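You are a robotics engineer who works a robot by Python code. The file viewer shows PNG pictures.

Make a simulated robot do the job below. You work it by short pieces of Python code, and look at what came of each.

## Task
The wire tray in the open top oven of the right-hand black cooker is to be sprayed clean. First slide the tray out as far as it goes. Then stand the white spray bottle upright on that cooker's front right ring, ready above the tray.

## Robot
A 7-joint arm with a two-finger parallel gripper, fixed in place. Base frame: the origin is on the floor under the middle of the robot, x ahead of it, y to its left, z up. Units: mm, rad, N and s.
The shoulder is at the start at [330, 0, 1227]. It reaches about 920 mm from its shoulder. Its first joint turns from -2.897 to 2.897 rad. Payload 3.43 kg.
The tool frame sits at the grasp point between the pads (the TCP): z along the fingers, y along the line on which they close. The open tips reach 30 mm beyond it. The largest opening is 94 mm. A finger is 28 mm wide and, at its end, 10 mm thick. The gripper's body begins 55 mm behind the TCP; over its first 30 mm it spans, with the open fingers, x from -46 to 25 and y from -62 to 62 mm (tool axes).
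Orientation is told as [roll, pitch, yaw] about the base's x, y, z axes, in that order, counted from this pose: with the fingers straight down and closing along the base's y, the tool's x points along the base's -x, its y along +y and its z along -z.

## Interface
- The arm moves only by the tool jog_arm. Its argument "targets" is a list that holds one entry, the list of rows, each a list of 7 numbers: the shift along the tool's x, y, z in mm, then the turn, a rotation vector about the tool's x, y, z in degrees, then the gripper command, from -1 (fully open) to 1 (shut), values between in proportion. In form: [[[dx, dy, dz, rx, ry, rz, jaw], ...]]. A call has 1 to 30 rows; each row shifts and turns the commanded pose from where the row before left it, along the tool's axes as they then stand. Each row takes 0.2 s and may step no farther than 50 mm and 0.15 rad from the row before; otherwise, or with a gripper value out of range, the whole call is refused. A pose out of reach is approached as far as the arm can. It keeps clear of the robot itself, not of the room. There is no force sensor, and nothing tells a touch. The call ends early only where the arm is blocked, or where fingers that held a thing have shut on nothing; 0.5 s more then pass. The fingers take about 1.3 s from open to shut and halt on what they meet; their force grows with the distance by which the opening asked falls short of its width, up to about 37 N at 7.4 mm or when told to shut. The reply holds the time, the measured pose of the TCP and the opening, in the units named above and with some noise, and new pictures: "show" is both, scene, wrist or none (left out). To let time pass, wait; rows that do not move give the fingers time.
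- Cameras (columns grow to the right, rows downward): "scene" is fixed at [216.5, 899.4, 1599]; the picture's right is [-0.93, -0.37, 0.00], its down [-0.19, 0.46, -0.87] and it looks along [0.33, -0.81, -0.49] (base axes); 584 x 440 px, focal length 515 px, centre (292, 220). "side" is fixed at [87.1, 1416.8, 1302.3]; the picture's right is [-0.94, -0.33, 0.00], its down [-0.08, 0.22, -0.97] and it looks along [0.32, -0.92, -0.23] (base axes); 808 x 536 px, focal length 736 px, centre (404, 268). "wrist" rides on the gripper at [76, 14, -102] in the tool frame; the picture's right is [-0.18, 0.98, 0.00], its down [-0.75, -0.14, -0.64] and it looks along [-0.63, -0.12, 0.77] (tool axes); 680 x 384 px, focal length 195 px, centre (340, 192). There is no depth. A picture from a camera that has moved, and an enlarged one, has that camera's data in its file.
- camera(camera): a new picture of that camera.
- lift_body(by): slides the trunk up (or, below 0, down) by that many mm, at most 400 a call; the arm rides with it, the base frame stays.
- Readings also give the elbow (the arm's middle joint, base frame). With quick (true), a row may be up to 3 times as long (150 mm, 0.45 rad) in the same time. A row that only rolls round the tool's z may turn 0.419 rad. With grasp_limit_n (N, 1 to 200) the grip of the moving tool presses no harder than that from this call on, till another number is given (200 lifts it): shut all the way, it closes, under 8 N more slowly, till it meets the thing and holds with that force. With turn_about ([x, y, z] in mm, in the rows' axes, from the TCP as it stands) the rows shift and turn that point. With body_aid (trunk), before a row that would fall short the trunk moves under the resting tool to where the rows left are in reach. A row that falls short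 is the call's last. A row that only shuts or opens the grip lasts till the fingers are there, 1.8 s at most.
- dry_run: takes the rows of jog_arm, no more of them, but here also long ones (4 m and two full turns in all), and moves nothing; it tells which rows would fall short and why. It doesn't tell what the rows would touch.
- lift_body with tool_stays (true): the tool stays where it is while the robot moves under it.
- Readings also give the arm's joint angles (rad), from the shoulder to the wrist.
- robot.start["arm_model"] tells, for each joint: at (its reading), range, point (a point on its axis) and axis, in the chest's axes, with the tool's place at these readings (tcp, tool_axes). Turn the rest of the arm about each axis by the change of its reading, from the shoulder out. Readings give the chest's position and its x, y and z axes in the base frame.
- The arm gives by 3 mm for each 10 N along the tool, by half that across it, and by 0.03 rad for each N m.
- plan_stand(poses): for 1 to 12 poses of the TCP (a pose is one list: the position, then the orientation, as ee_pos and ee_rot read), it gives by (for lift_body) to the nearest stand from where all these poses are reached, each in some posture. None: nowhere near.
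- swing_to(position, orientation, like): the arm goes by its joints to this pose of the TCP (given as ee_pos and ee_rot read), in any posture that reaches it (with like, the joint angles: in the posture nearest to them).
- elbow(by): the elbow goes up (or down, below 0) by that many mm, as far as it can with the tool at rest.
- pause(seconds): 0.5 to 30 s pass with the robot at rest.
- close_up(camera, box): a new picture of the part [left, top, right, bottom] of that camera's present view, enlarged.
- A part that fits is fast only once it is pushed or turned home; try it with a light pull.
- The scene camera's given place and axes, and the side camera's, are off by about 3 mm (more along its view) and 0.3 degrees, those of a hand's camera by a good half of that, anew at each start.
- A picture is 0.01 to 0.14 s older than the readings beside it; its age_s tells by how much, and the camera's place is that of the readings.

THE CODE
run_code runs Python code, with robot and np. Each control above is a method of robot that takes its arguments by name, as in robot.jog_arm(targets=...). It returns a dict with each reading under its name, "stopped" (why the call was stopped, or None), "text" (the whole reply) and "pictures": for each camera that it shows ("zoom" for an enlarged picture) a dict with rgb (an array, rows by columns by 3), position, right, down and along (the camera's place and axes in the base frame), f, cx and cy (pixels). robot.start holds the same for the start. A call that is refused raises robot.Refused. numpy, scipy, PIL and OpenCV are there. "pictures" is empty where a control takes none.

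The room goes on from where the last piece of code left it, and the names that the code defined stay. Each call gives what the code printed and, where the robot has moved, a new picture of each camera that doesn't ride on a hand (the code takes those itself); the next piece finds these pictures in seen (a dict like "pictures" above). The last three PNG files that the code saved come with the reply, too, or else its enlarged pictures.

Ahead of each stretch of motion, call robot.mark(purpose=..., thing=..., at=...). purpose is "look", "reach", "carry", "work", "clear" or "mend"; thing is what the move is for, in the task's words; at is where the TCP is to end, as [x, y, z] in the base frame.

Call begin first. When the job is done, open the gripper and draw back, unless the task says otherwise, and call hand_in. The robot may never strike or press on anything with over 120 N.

Request:
begin()

```text
The code runs in /workdir/runs/start0.
clock: 0.0
ee_pos: [280.6, -380.8, 1176.9]
ee_rot: [-0.001, 0.0, 0.0]
width: 94.1
joint angles: [0.639, 1.876, 1.222, 2.293, 1.114, 1.616, 0.145]
elbow: [590.6, -236.7, 1352.2]
trunk travel left (down, up): [-422.0, 188.0]
chest position: [329.7, 0.1, 1227.1]
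chest axes: [[1.0, -0.0002, -0.0001], [0.0002, 1.0, 0.0001], [0.0001, -0.0001, 1.0]]
at 0 s; pictures: scene, side
```

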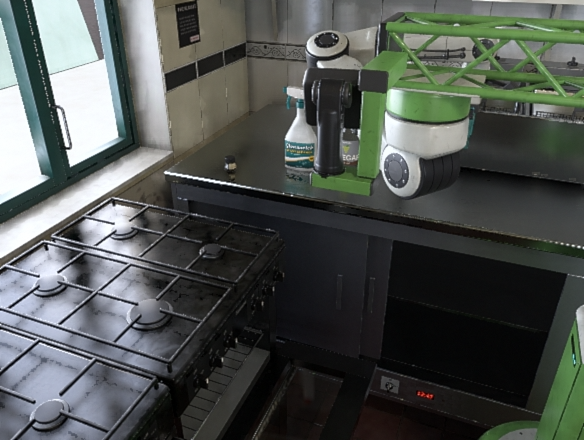

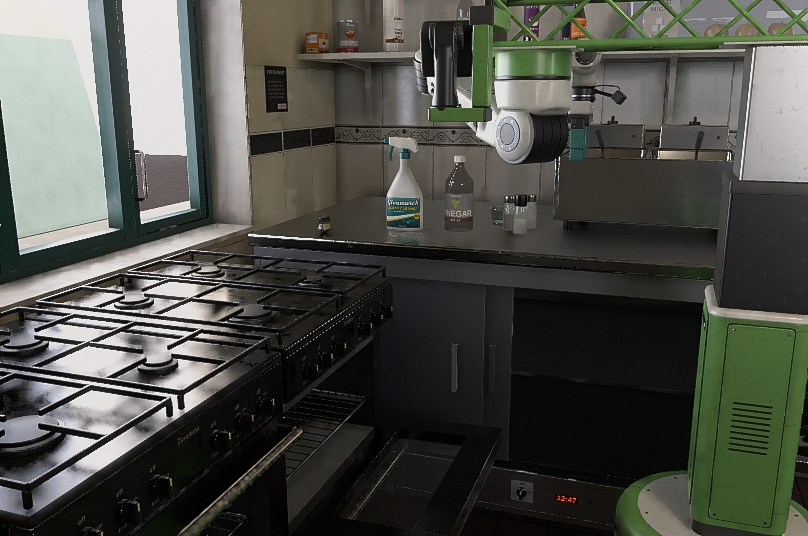

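```python
import json
from PIL import Image
for k,v in robot.start.items():
    if k!='pictures': print(k, v)
for k,p in robot.start['pictures'].items():
    print(k,{a:b for a,b in p.items() if a!='rgb'})
w=robot.camera(camera='wrist')
print(w['text'])
print(w['pictures'].keys())
W0=w['pictures']['wrist']
Image.fromarray(W0['rgb']).resize((1360,768),Image.LANCZOS).save('w0.png')
z=robot.close_up(camera='side',box=[230,330,530,536]); Z1=z['pictures']['zoom']; print(Z1['rgb'].shape)
Image.fromarray(Z1['rgb']).save('z1.png')
z=robot.close_up(camera='scene',box=[140,270,380,440]); Z2=z['pictures']['zoom']
Image.fromarray(Z2['rgb']).save('z2.png')
```

```text
stopped None
text clock: 0.0
ee_pos: [280.6, -380.8, 1176.9]
ee_rot: [-0.001, 0.0, 0.0]
width: 94.1
joint angles: [0.639, 1.876, 1.222, 2.293, 1.114, 1.616, 0.145]
elbow: [590.6, -236.7, 1352.2]
trunk travel left (down, up): [-422.0, 188.0]
chest position: [329.7, 0.1, 1227.1]
chest axes: [[1.0, -0.0002, -0.0001], [0.0002, 1.0, 0.0001], [0.0001, -0.0001, 1.0]]
clock 0.0
ee_pos [280.6, -380.8, 1176.9]
ee_rot [-0.001, 0.0, 0.0]
width 94.1
joint angles [0.639, 1.876, 1.222, 2.293, 1.114, 1.616, 0.145]
elbow [590.6, -236.7, 1352.2]
trunk travel left (down, up) [-422.0, 188.0]
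chest position [329.7, 0.1, 1227.1]
chest axes [[1.0, -0.0002, -0.0001], [0.0002, 1.0, 0.0001], [0.0001, -0.0001, 1.0]]
arm_model {'at': [0.63914, 1.87658, 1.22121, 2.29319, 1.11282, 1.6167, 0.14451], 'range': [[-2.86234, 2.86234], [-1.15192, 2.16421], [-2.56563, 2.56563], [0.03491, 2.56563], [-2.86234, 2.86234], [-2.00713, 2.00713], [-3.00197, 3.00197]], 'point': [[-0.2, 0.1, 100.3], [-0.2, 0.1, 0.3], [85.0, -63.2, 33.8], [259.6, -236.9, 124.2], [161.1, -285.2, 145.6], [-50.7, -381.3, 155.9], [-50.7, -381.3, 85.9]], 'axis': [[0.0001, -0.0001, -1.0], [-0.5965, -0.8026, 0.0], [0.7653, -0.5689, 0.3011], [0.0228, -0.4436, -0.8959], [-0.9886, -0.1434, 0.0459], [0.1436, -0.9896, 0.0001], [0.0, -0.0001, -1.0]], 'slides': [False, False, False, False, False, False, False], 'tcp': [-50.7, -381.3, -49.1], 'tool_axes': [[-1.0, 0.0005, 0.0], [0.0005, 1.0, -0.0001], [0.0, -0.0001, -1.0]]}
scene {'position': array([ 216.5,  899.4, 1599. ]), 'right': array([-0.9273, -0.3742,  0.    ]), 'down': array([-0.1852,  0.4589, -0.869 ]), 'along': array([ 0.3252, -0.8058, -0.4949]), 'f': 514.9, 'cx': 292.0, 'cy': 220.0, 'age_s': 0.078}
wrist {'position': array([ 204. , -367.6, 1280.2]), 'right': array([ 1.848e-01,  9.828e-01, -7.000e-04]), 'down': array([ 0.7538, -0.1412,  0.6418]), 'along': array([ 0.6307, -0.1191, -0.7669]), 'f': 194.9, 'cx': 340.0, 'cy': 192.0, 'age_s': 0.092}
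side {'position': array([  87.1, 1416.8, 1302.3]), 'right': array([-0.9438, -0.3304,  0.    ]), 'down': array([-0.077 ,  0.22  , -0.9724]), 'along': array([ 0.3213, -0.9178, -0.2331]), 'f': 736.3, 'cx': 404.0, 'cy': 268.0, 'age_s': 0.098}
taken
dict_keys(['wrist'])
(536, 808, 3)
at 0 s; pictures: w0.png, z1.png, z2.png
```

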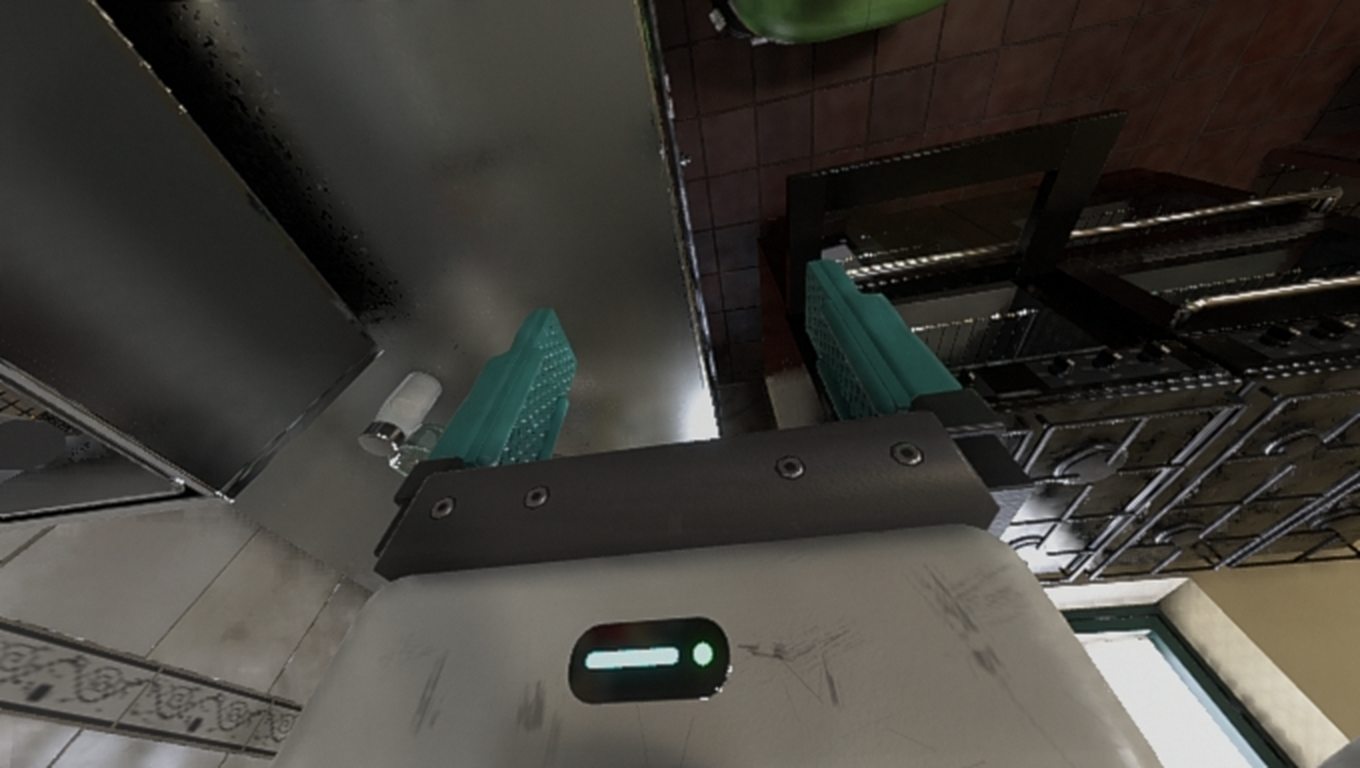

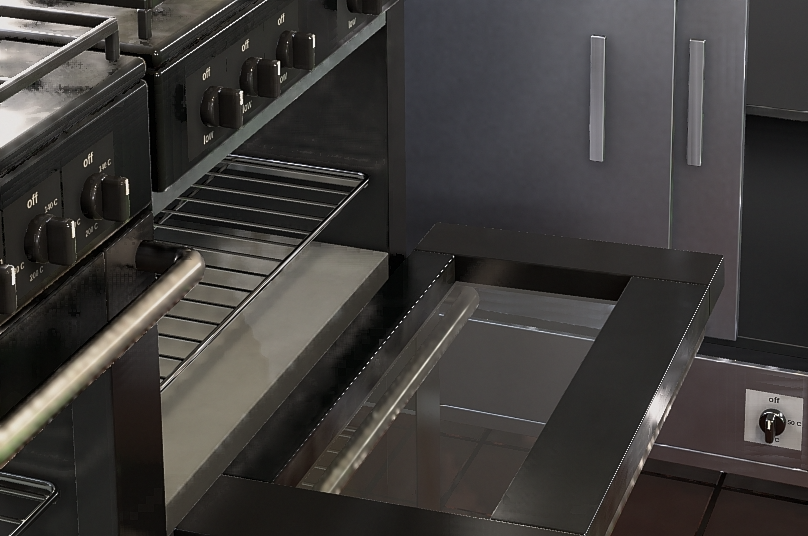

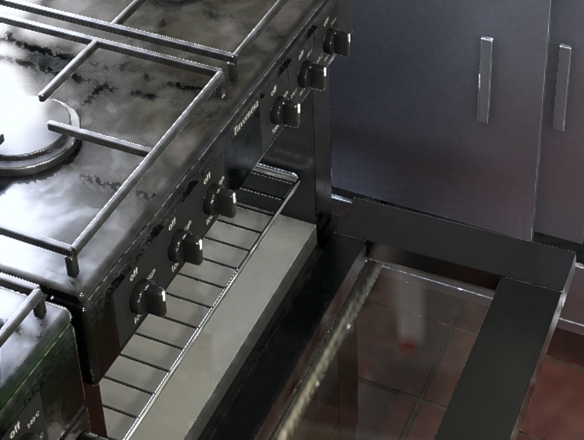

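```python
from PIL import ImageDraw
from scipy.spatial.transform import Rotation as Rot
def ray(p,u,v):
    d=p['along']+p['right']*(u-p['cx'])/p['f']+p['down']*(v-p['cy'])/p['f']
    return np.array(p['position'],float), d/np.linalg.norm(d)
def tri(*obs):
    A=np.zeros((3,3));b=np.zeros(3);rs=[]
    for p,u,v in obs:
        o,d=ray(p,u,v);M=np.eye(3)-np.outer(d,d);A+=M;b+=M@o;rs.append((o,M))
    x=np.linalg.solve(A,b)
    return x.round(1),[round(float(np.linalg.norm(M@(x-o))),1) for o,M in rs]
def proj(p,x):
    d=np.array(x,float)-p['position'];z=d@p['along']
    return np.array([p['cx']+p['f']*(d@p['right'])/z,p['cy']+p['f']*(d@p['down'])/z])
def onp(p,u,v,ax,val):
    o,d=ray(p,u,v);return (o+d*(val-o[ax])/d[ax]).round(1)
def cu(cam,box,name=None,g=1.0,s=1):
    p=robot.close_up(camera=cam,box=box)['pictures']['zoom']
    if name: sv(p,name,g,s)
    return p
def sv(p,name,g=1.0,s=1,pts=()):
    a=(255*(p['rgb']/255.)**g).astype(np.uint8)
    im=Image.fromarray(a)
    if s!=1: im=im.resize((int(im.width*s),int(im.height*s)),Image.LANCZOS)
    d=ImageDraw.Draw(im)
    for x in pts:
        u,v=proj(p,x)*s; d.ellipse([u-3,v-3,u+3,v+3],outline=(255,0,0))
    im.save(name)
S0=robot.start['pictures']['scene'];D0=robot.start['pictures']['side']
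print({a:b for a,b in Z1.items() if a!='rgb'});print({a:b for a,b in Z2.items() if a!='rgb'})
print('tray corner',tri((Z1,367,179),(Z2,298,179)))
print('oven floor corner',tri((Z1,388,253),(Z2,317,224)))
print('door far corner',tri((Z1,723,256),(Z2,576,252),(W0,788/2,177/2)))
print('door far corner',tri((Z1,723,256),(Z2,576,252)))
print('door window corner',tri((Z1,632,276),(Z2,501,275)))
print('door hinge corner',tri((Z1,436,223),(Z2,353,198)))
B1=cu('side',[350,120,530,240],'b1.png')
B2=cu('scene',[250,75,380,185],'b2.png',s=1.5)
H2=cu('scene',[40,180,300,380],'h2.png',s=1.5,g=.7)
```

```text
{'position': array([  87.1, 1416.8, 1302.3]), 'right': array([-0.9438, -0.3304,  0.    ]), 'down': array([-0.077 ,  0.22  , -0.9724]), 'along': array([ 0.3213, -0.9178, -0.2331]), 'f': 1915.9, 'cx': 466.4, 'cy': -161.3, 'age_s': 0.098}
{'position': array([ 216.5,  899.4, 1599. ]), 'right': array([-0.9273, -0.3742,  0.    ]), 'down': array([-0.1852,  0.4589, -0.869 ]), 'along': array([ 0.3252, -0.8058, -0.4949]), 'f': 1252.8, 'cx': 369.9, 'cy': -95.3, 'age_s': 0.078}
tray corner (array([ 720.7, -117.9,  579.4]), [1.5, 1.5])
oven floor corner (array([ 705. , -131.7,  501. ]), [2.4, 2.4])
door far corner (array([ 400.5, -206.4,  507.2]), [5.7, 6.3, 2.0])
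door far corner (array([ 395.7, -179.5,  525.8]), [2.4, 2.4])
door window corner (array([ 465.2, -113.2,  525.5]), [1.1, 1.1])
door hinge corner (array([ 673.1, -173. ,  518.6]), [1.2, 1.2])
at 0 s; pictures: b1.png, b2.png, h2.png
```

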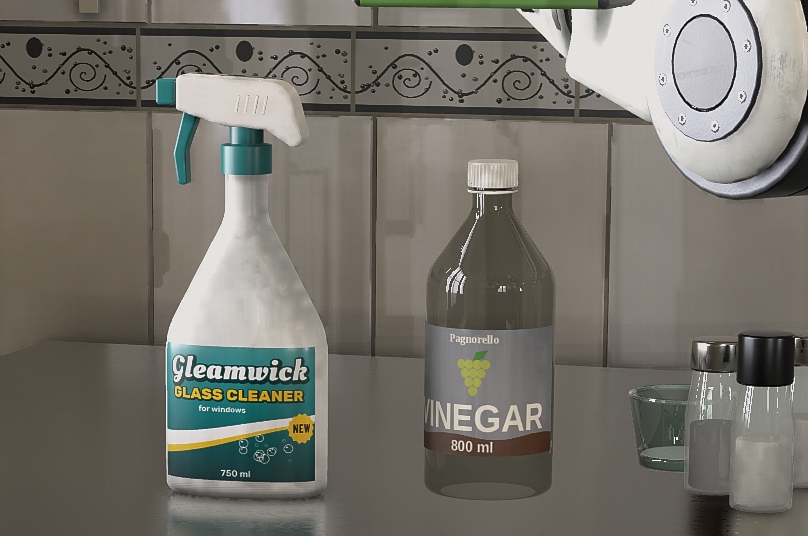

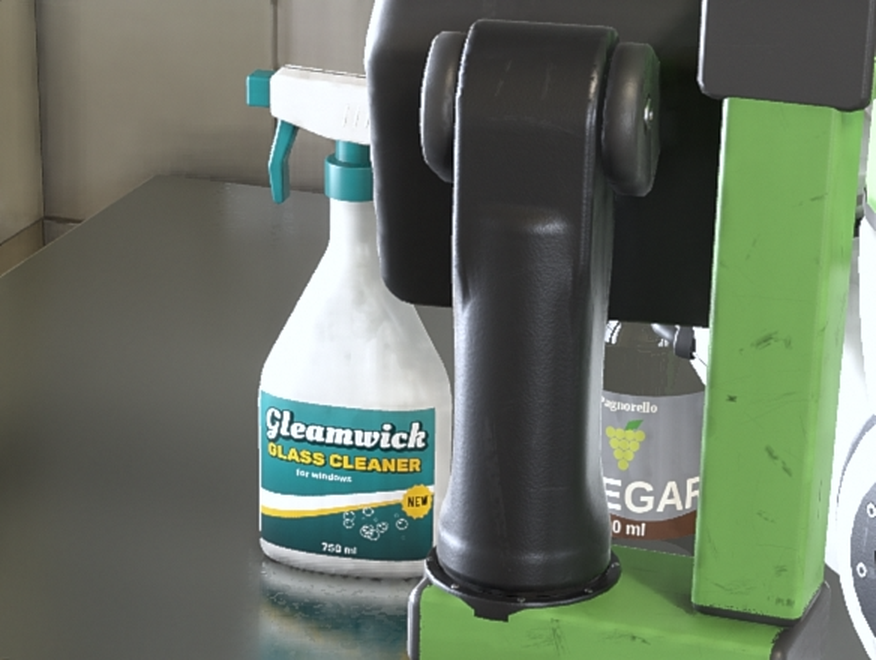

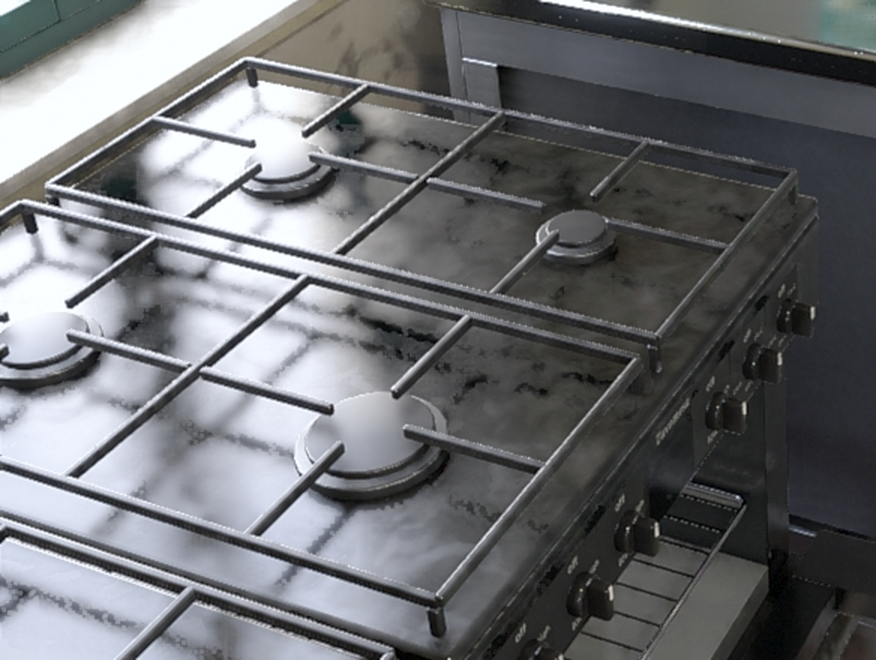

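```python
print('nozzle top-left',tri((B1,157,80),(B2,247/1.5,76/1.5)))
print('trigger tip',tri((B1,184,183),(B2,279/1.5,202/1.5)))
print('label TL',tri((B1,168,343),(B2,260/1.5,391/1.5)))
print('750',tri((B1,235,474),(B2,339/1.5,549/1.5)))
print('NEW',tri((B1,301,429),(B2,418/1.5,502/1.5)))
print('collar',tri((B1,247,160),(B2,353/1.5,178/1.5)))
R1=cu('side',[260,245,400,325],'r1.png',g=.7,s=1.5)
R2=cu('scene',[165,215,265,290],'r2.png',g=.7,s=2)
R3=cu('side',[120,240,410,430],'r3.png',g=.7,s=1.5)
```

```text
nozzle top-left (array([ 823.6, -529.2, 1176.2]), [1.6, 1.6])
trigger tip (array([ 806.4, -529.8, 1112.9]), [1.4, 1.4])
label TL (array([ 813.5, -519.4, 1013.1]), [1.6, 1.6])
750 (array([ 766.1, -512.9,  933.1]), [1.9, 1.9])
NEW (array([ 725.7, -523.1,  962.5]), [2.0, 2.0])
collar (array([ 767.6, -536.4, 1127.9]), [0.7, 0.7])
at 0 s; pictures: r1.png, r2.png, r3.png
```

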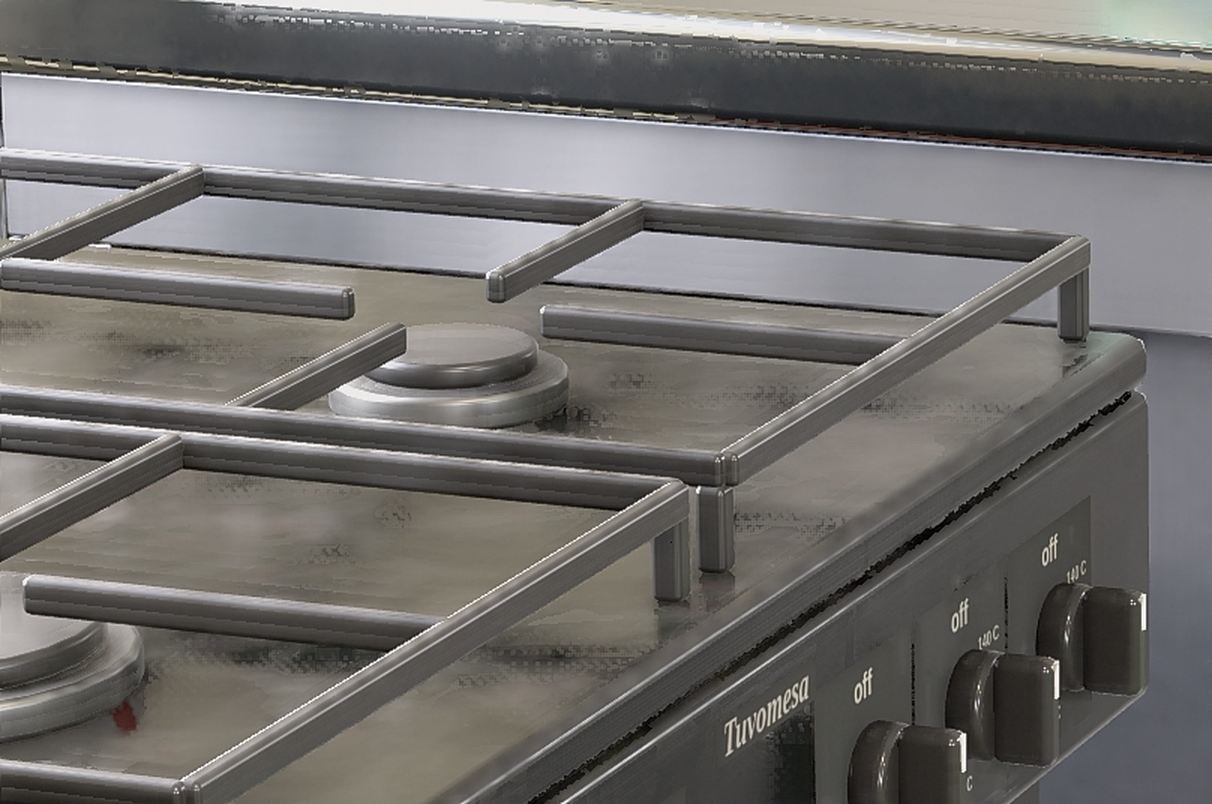

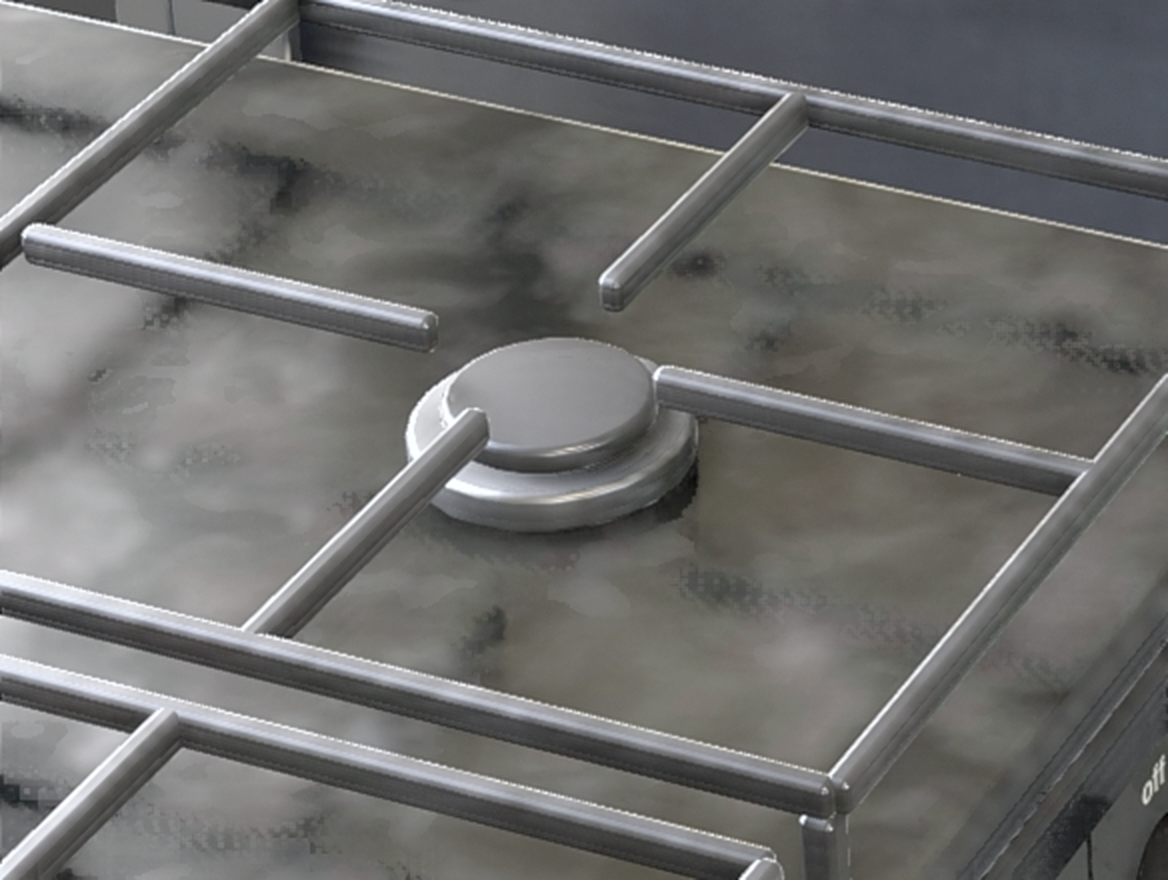

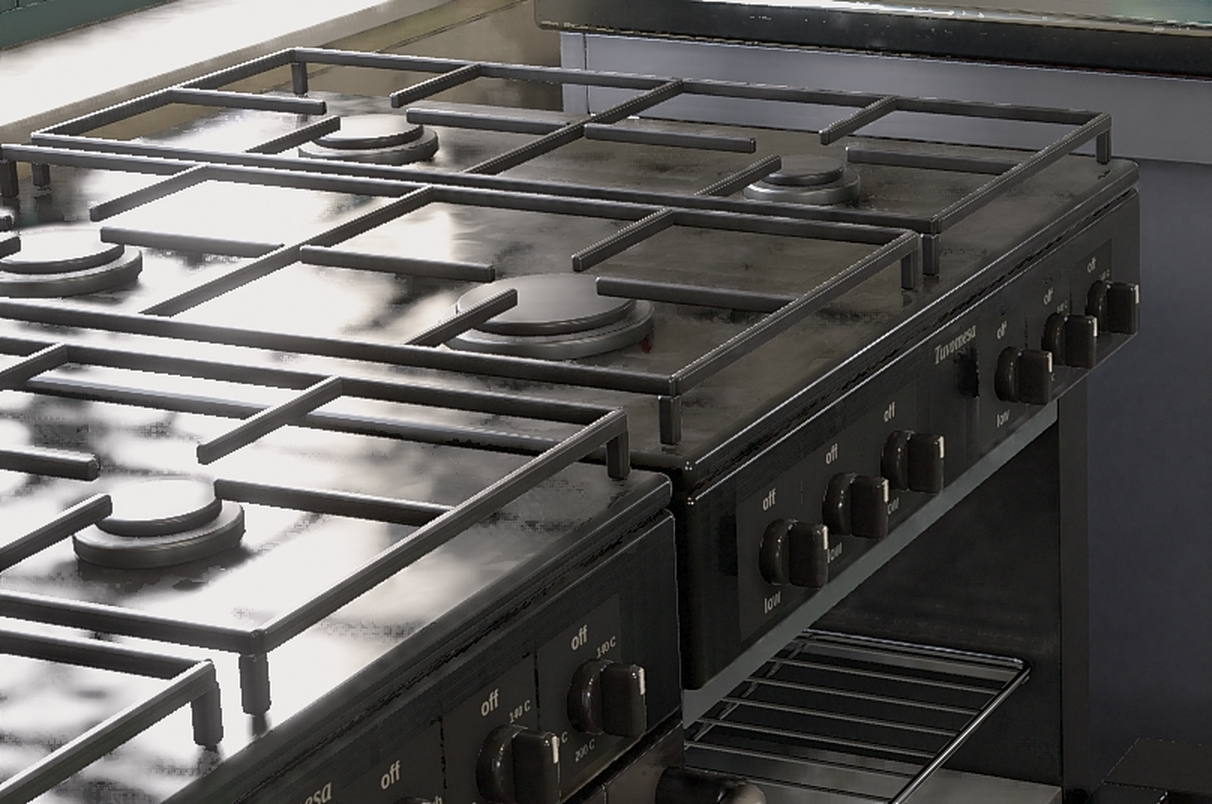

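```python
def t2(a,sa,ua,b,sb,ub): return tri((a,ua[0]/sa,ua[1]/sa),(b,ub[0]/sb,ub[1]/sb))
print('back prong tip',t2(R1,1.5,(349,288),R2,2,(433,315)))
print('front prong tip',t2(R1,1.5,(545,307),R2,2,(659,369)))
print('right prong tip',t2(R1,1.5,(495,274),R2,2,(610,281)))
print('left prong tip',t2(R1,1.5,(398,324),R2,2,(476,410)))
print('corner',t2(R1,1.5,(727,453),R2,2,(836,780)))
print('T',t2(R1,1.5,(636,201),R2,2,(797,92)))
print('cap',t2(R1,1.5,(452,346),R2,2,(552,395)))
print('grid FR corner',t2(R3,1.5,(1104,113),H2,1.5,(793,171)))
print('grid FL corner',t2(R3,1.5,(673,378),H2,1.5,(437,596)))
print('grid BR corner',t2(R3,1.5,(297,48),H2,1.5,(247,60)))
print('fascia bottom L',t2(R3,1.5,(693,689),Z2,1,(92,385)))
print('hob top L',t2(R3,1.5,(688,466),Z2,1,(80,299)))
print('knob L tip',t2(R3,1.5,(826,537),Z2,1,(164,297)))
print('knob R tip',t2(R3,1.5,(1137,293),Z2,1,(350,38)))
T1=cu('side',[270,370,390,490],'t1.png',g=.6,s=1.5)
T2=cu('scene',[170,320,290,440],'t2.png',g=.6,s=2)
T3=cu('wrist',[420,110,600,230],'t3.png',g=.5,s=2)
```

```text
back prong tip (array([847.9, -46.5, 901.4]), [2.2, 2.2])
front prong tip (array([791.2, -46. , 901.2]), [1.8, 1.8])
right prong tip (array([818.5, -73.1, 901.6]), [2.0, 2.0])
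left prong tip (array([819.5, -17.3, 901.1]), [1.7, 1.7])
corner (array([687.4,  72.1, 901.6]), [1.7, 1.7])
T (array([ 818.2, -161.5,  902.4]), [1.7, 1.7])
cap (array([818. , -45. , 888.7]), [1.8, 1.8])
grid FR corner (array([ 687.6, -162.2,  902.4]), [1.7, 1.7])
grid FL corner (array([691. , 334.6, 899.6]), [1.6, 1.6])
grid BR corner (array([1218. , -156.5,  902.9]), [2.2, 2.2])
fascia bottom L (array([678.4, 351.9, 769.5]), [1.2, 1.2])
hob top L (array([675.1, 353.9, 869.5]), [1.4, 1.4])
knob L tip (array([645.4, 288.4, 818.3]), [1.7, 1.7])
knob R tip (array([643.7, -97.2, 819.3]), [2.2, 2.2])
at 0 s; pictures: t1.png, t2.png, t3.png
```

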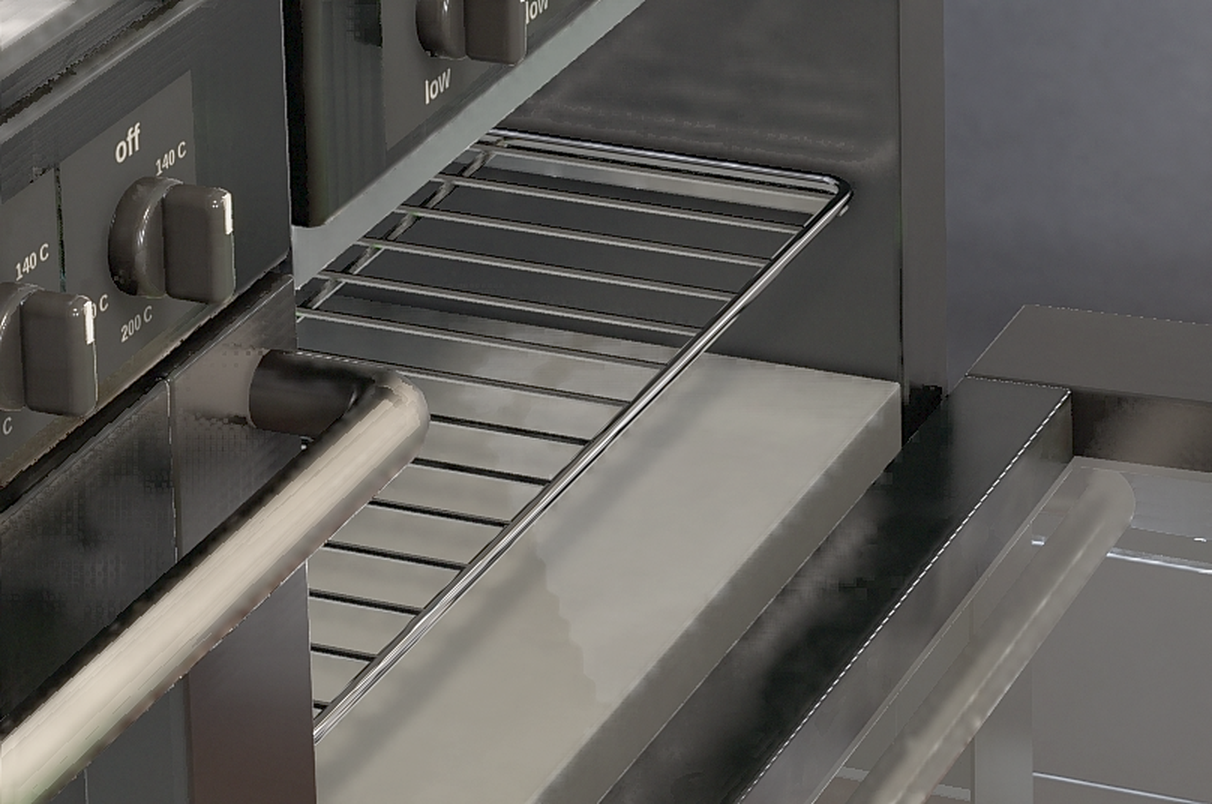

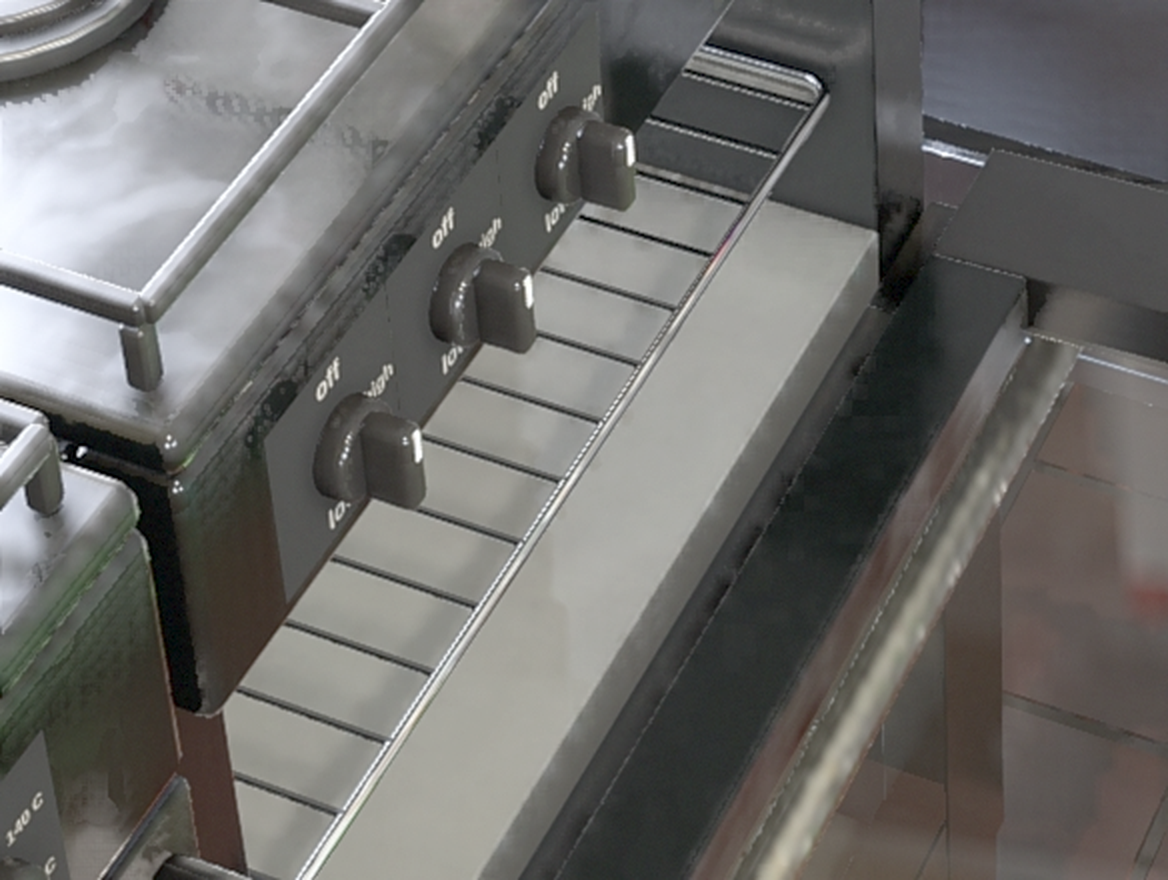

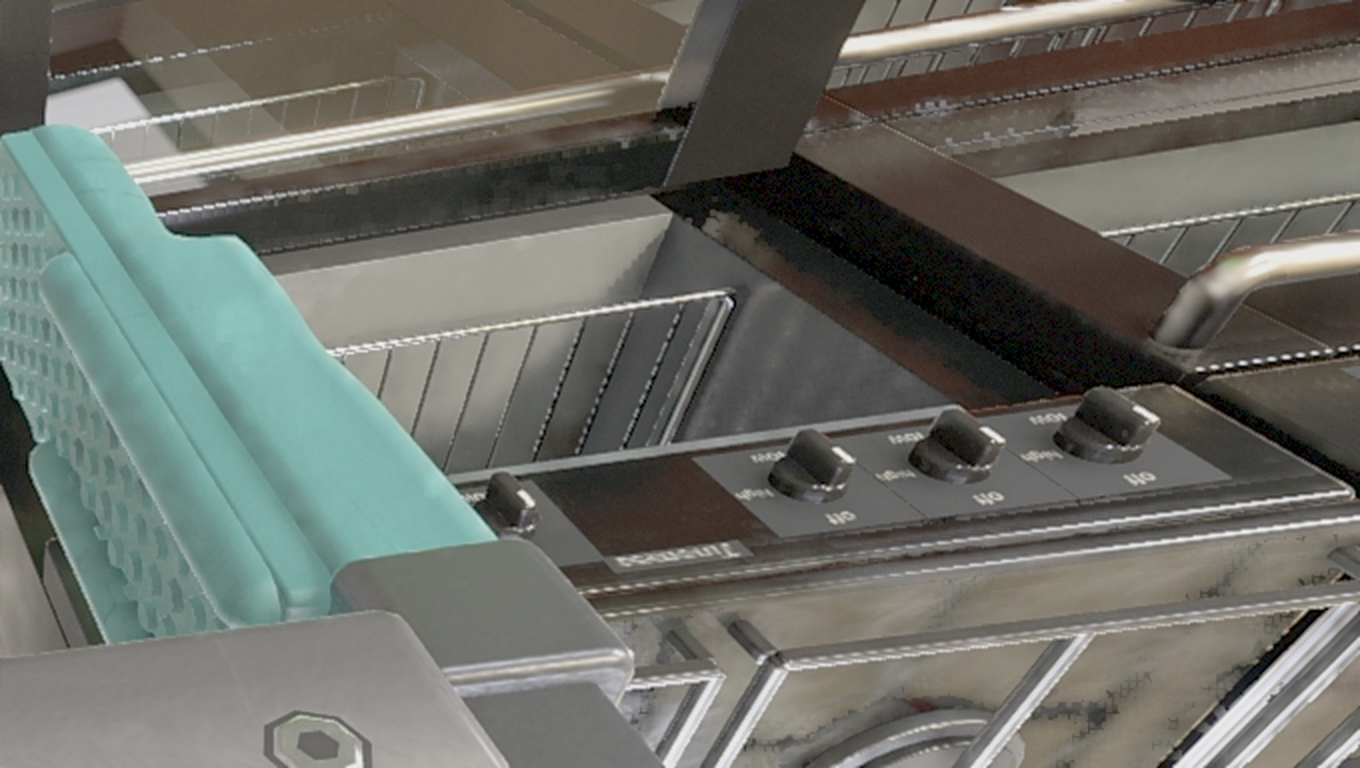

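```python
a=[(832,197),(801,229),(766,263),(732,297),(699,331),(664,366),(628,403),(588,442),(548,483),(507,523),(464,567),(419,611),(373,660)]
b=[(808,106),(776,155),(744,203),(709,254),(676,307),(638,364),(599,422),(560,480),(518,543),(474,605),(431,672),(386,741),(340,812)]
for p,q in zip(a,b): print(t2(T1,1.5,(p[0]+7,p[1]+1),T2,2,(q[0]+7,q[1]+2)))
print('left corner wrist',onp(T3,733/2,293/2,2,579))
print('knob L', tri((T3,1148/2,415/2),(T2,418/2,446/2),(R3,826/1.5,537/1.5)))
print('grid corner', tri((T3,775/2,660/2),(H2,635/1.5,357/1.5),(R3,915/1.5,233/1.5)))
print('door corners', onp(W0,1127/2,112/2,2,525),onp(W0,788/2,177/2,2,525))
print('counter corner', tri((S0,165,172),(D0,248,234)))
for u,v in [(165,172),(300,196),(450,226),(583,250)]: print(onp(S0,u,v,2,920))
print(onp(W0,640/2,0,2,920),onp(W0,715/2,435/2,2,920))
print('left cooker handle', onp(T1,400/1.5,395/1.5,1,400), tri((T1,400/1.5,395/1.5),(T3,1225/2,275/2)))
```

```text
(array([ 718.3, -106. ,  582.7]), [1.6, 1.6])
(array([718. , -76.5, 582.8]), [1.6, 1.6])
(array([719.7, -50.2, 580.7]), [2.1, 2.1])
(array([720.3, -21.6, 580.3]), [2.1, 2.1])
(array([719.6,   7.5, 580.6]), [2.2, 2.2])
(array([718.7,  39. , 582.2]), [2.0, 2.0])
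(array([718.3,  69.1, 582.8]), [1.7, 1.7])
(array([719.3,  97. , 581.8]), [1.9, 1.9])
(array([719.4, 126.9, 581.7]), [1.8, 1.8])
(array([719.9, 155.8, 581.9]), [1.5, 1.5])
(array([720. , 184.9, 581.3]), [1.8, 1.8])
(array([720. , 214.3, 581.4]), [2.0, 2.0])
(array([720.9, 242. , 579.4]), [2.2, 2.2])
left corner wrist [725.6 269.8 579. ]
knob L (array([655.1, 273.5, 808.4]), [3.6, 5.9, 3.4])
grid corner (array([698.9,  79.5, 890.6]), [1.8, 4.8, 4.4])
door corners [400.7 319.8 525. ] [ 396.  -212.1  525. ]
counter corner (array([1167.7, -355.3,  912.7]), [3.1, 3.1])
[1153.5 -341.3  920. ]
[ 693.8 -345.4  920. ]
[ 268.3 -331.2  920. ]
[ -44.5 -333.5  920. ]
[ 170.3 -388.4  920. ] [ 597.4 -393.6  920. ]
left cooker handle [629.3 400.  751.5] (array([647. , 365.1, 731.8]), [1.2, 1.2])
at 0 s; pictures: none, as the robot has not moved
```

```python
G1=cu('side',[520,40,660,175],'g1.png',g=.7,s=1.5)
G2=cu('wrist',[170,110,530,320],'g2.png',g=.7,s=2)
G3=cu('side',[400,0,808,536],'g3.png',g=.7,s=1.5)
print(onp(T1,440/1.5,195/1.5,2,578))
am=robot.start['arm_model']
q0=np.array(am['at']);PT=np.array(am['point']);AX=np.array(am['axis']);RG=np.array(am['range'])
TA=np.array(am['tool_axes']).T
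def fk(q,chest=np.array([329.7,0.1,1227.1])):
    R=np.eye(3);t=np.zeros(3);pts=[]
    for i in range(7):
        pts.append(R@PT[i]+t+chest)
        Ri=Rot.from_rotvec(AX[i]/np.linalg.norm(AX[i])*(q[i]-q0[i])).as_matrix()
        t=t+R@(PT[i]-Ri@PT[i]);R=R@Ri
    return R@np.array(am['tcp'])+t+chest,R@TA,np.array(pts)
R0=np.diag([-1.,1,-1])
def rpy2R(r): return Rot.from_euler('xyz',r).as_matrix()@R0
def R2rpy(R): return Rot.from_matrix(R@R0.T).as_euler('xyz')
print(fk(np.zeros(7)))
print(robot.dry_run(targets=[[[0,200,0,0,0,0,-1]]]))
```

```text
[861.2 -70.7 578. ]
(array([329.4430254 , -64.61599396, 322.51836166]), array([[-1.00000012e+00,  8.58004660e-05,  1.47987959e-05],
       [ 8.57987139e-05,  1.00000012e+00, -1.18728821e-04],
       [-1.47589845e-05, -1.18727565e-04, -9.99999998e-01]]), array([[ 3.29500000e+02,  2.00000000e-01,  1.32740000e+03],
       [ 3.29496009e+02,  1.92061036e-01,  1.22740000e+03],
       [ 3.29484772e+02,  2.00444983e-01,  1.11609780e+03],
       [ 3.66985393e+02,  1.22021342e-01,  8.56438971e+02],
       [ 3.29463157e+02,  1.04105421e-01,  7.51152783e+02],
       [ 3.29438992e+02, -6.46120820e+01,  5.27518362e+02],
       [ 3.29441033e+02, -6.46134656e+01,  4.57518362e+02]]))
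{'stopped': None, 'text': 'would fall short: row 1 (row 1: joint 4 at its end (1 is at the shoulder); short by 102.0 mm and 0.0 rad; another posture of the arm reaches the last pose; with body_aid the robot looks for a place from which the rows are in reach)', 'would fall short': 'row 1 (row 1: joint 4 at its end (1 is at the shoulder); short by 102.0 mm and 0.0 rad; another posture of the arm reaches the last pose; with body_aid the robot looks for a place from which the rows are in reach)', 'pictures': {}}
at 0 s; pictures: scene, side, g1.png, g2.png, g3.png
```

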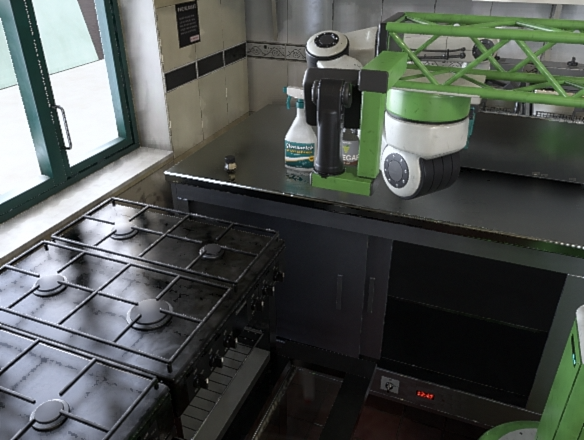

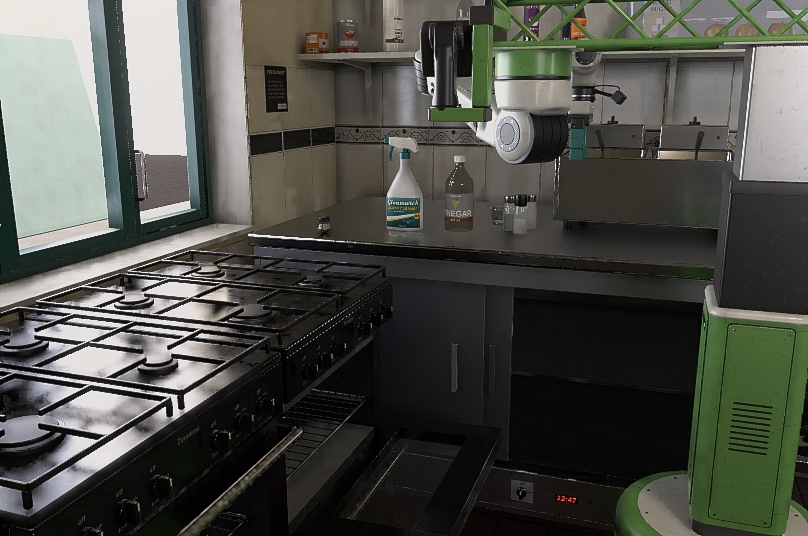

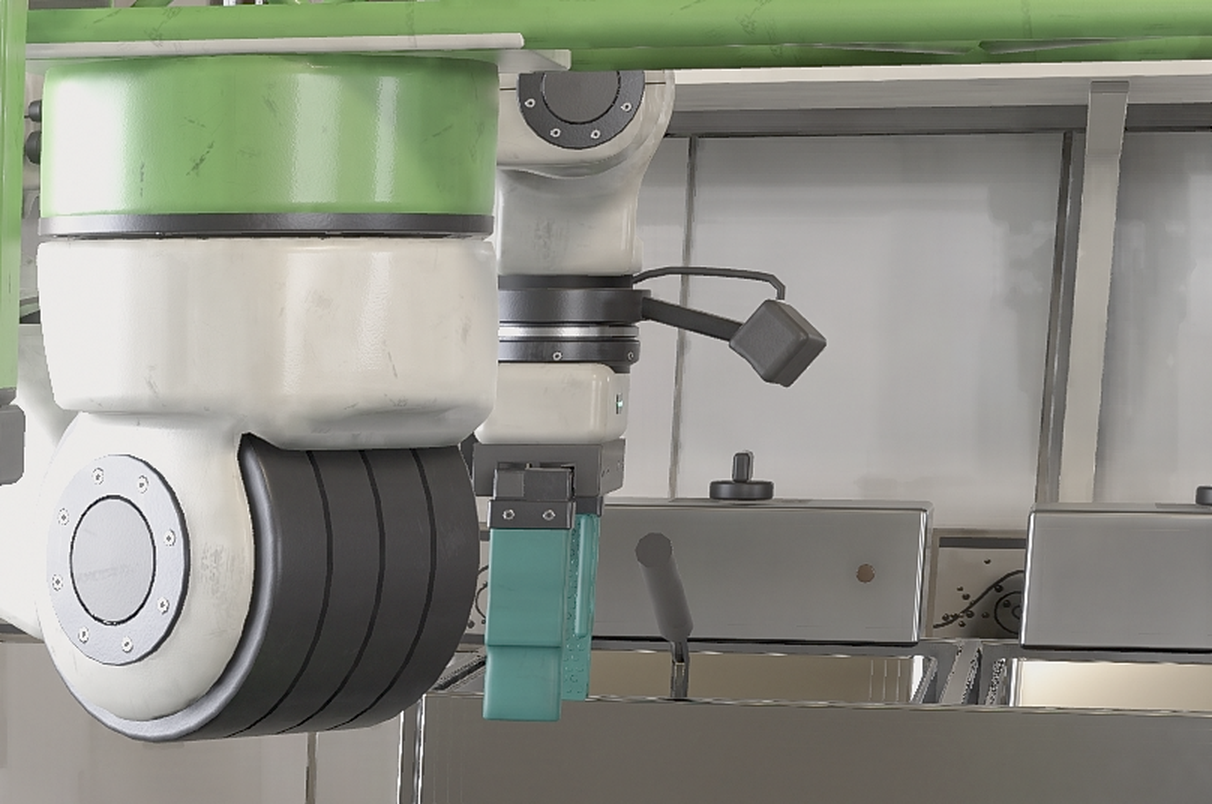

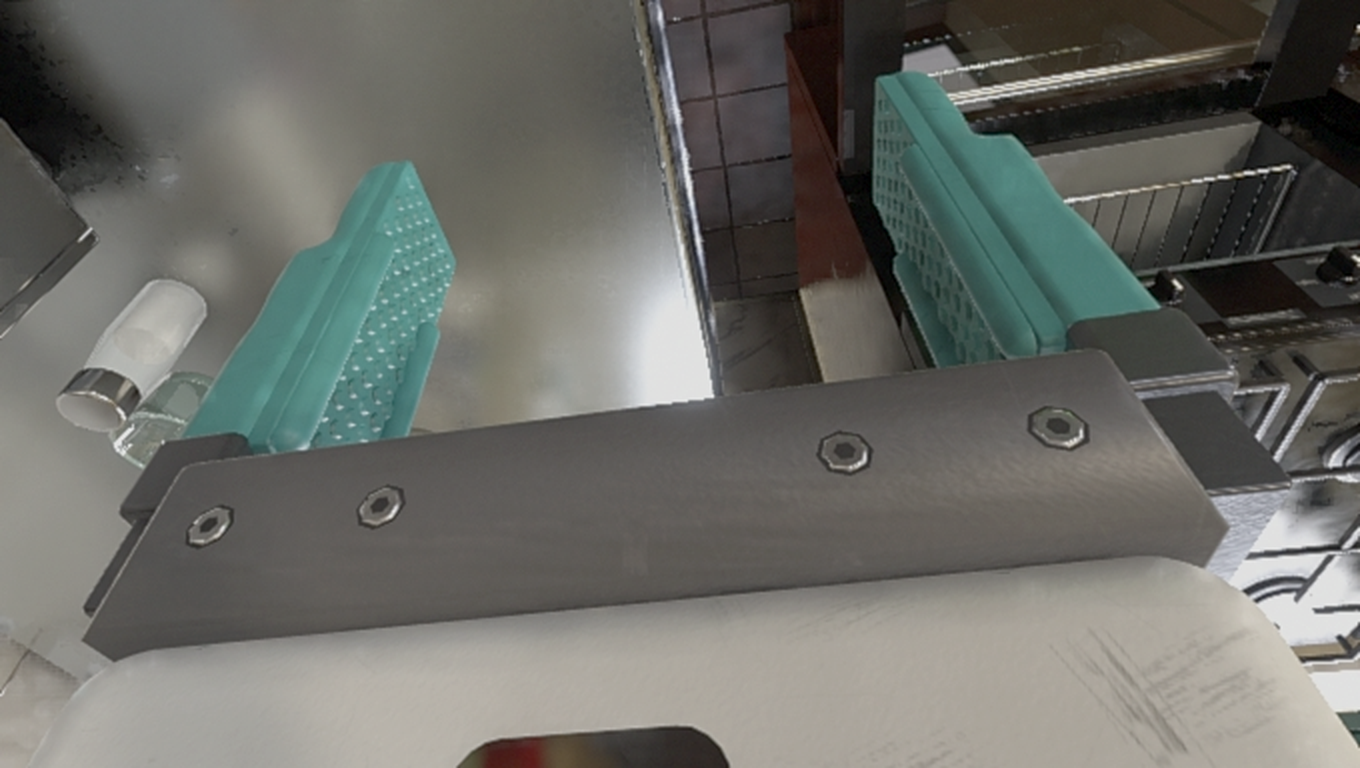

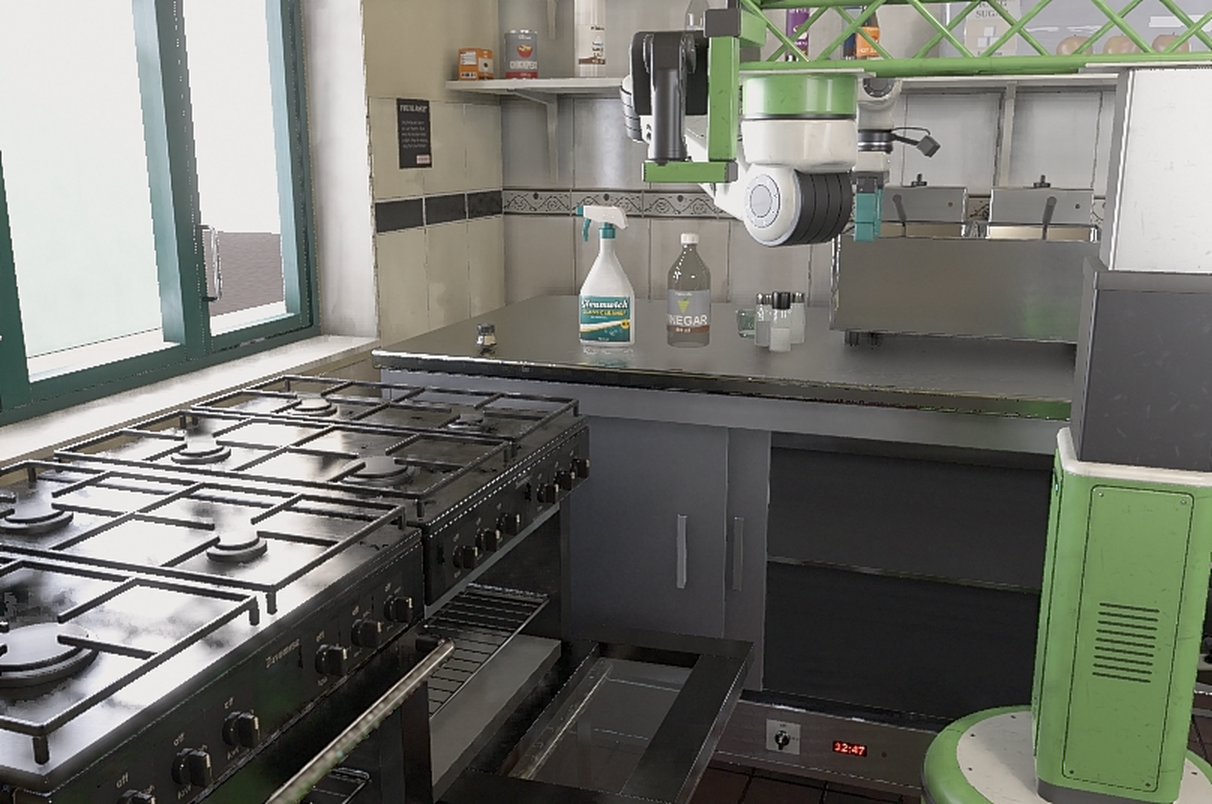

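```python
from scipy.optimize import least_squares
np.set_printoptions(suppress=True,precision=3,linewidth=160)
CH=np.array([329.7,0.1,1227.1])
def ik(p,R,qs,chest=CH,w=1.0,el=None):
    def f(q):
        t,Rq,pts=fk(q,chest)
        r=[t-p,300*Rot.from_matrix(Rq@R.T).as_rotvec(),w*(q-qs)]
        if el is not None: r.append(0.02*(pts[3]-el))
        return np.concatenate(r)
    s=least_squares(f,np.clip(qs,RG[:,0]+.03,RG[:,1]-.03),bounds=(RG[:,0]+.02,RG[:,1]-.02))
    return s.x,np.linalg.norm(s.fun[:6])
def Rtray(pitch,sg):
    a=np.radians(pitch);z=np.array([np.cos(a),0,-np.sin(a)]);x=np.array([0,sg,0.]);return np.c_[x,np.cross(z,x),z]
print('column',onp(D0,703,300,1,0),onp(D0,718,250,1,0),onp(D0,742,100,1,0), tri((S0,576,310),(D0,707,287)))
print('head', tri((S0,311,185),(D0,429,121)), tri((S0,370,196),(D0,486,121)))
rng=np.random.default_rng(0)
for sg in (1,-1):
    sols=[]
    for k in range(25):
        qs=q0 if k==0 else rng.uniform(RG[:,0],RG[:,1])
        q,e=ik(np.array([650,70,588]),Rtray(12,sg),qs,w=.3)
        if e<1: sols.append((np.linalg.norm(q-q0),q))
    sols.sort(key=lambda s:s[0])
    for d,q in sols[:6]: print(sg,round(d,2),q,fk(q)[2][3].round())
```

```text
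column [ -1.7   0.  928. ] [ -18.5    0.  1023.6] [ -32.3    0.  1288.1] (array([ -8. , -50.9, 940.1]), [1.7, 1.7])
head (array([ 458. ,  227.2, 1254.5]), [1.5, 1.5]) (array([ 362.1,  232.2, 1256.1]), [0.3, 0.3])
1 3.17 [-0.305 -0.396 -0.176  1.467  1.054  0.549  0.619] [224. -26. 871.]
1 3.45 [ 0.297 -0.431 -0.467  1.353  0.388  0.454  1.059] [215.  53. 876.]
1 4.0 [ 0.856 -0.507 -0.581  1.163 -0.47   0.595  1.625] [245. 129. 888.]
1 4.18 [ 1.364 -0.663 -0.376  1.497  1.578 -0.904 -0.71 ] [302. 200. 914.]
1 4.21 [ 0.234 -0.422 -0.1    1.333  2.842 -0.458 -1.371] [216.  31. 874.]
1 4.41 [ 1.669 -0.734 -0.357  1.492  1.364 -1.138 -0.738] [364. 220. 928.]
-1 4.06 [-0.057 -0.405 -0.302  1.436  0.829  0.486 -2.388] [216.   5. 872.]
-1 4.24 [ 0.323 -0.436 -0.134  1.362  2.709 -0.454  1.866] [215.  44. 875.]
-1 4.26 [ 0.539 -0.475 -0.216  1.423  2.393 -0.473  2.086] [216.  77. 881.]
-1 4.67 [ 1.788 -0.714 -0.282  1.047 -1.714  1.204 -1.191] [386. 209. 923.]
-1 4.93 [ 2.061 -0.766 -0.132  1.067 -2.039  1.407 -1.25 ] [442. 201. 934.]
-1 5.05 [ 1.961 -0.791 -0.311  1.477  1.157 -1.363  2.326] [431. 217. 941.]
at 0 s; pictures: none, as the robot has not moved
```

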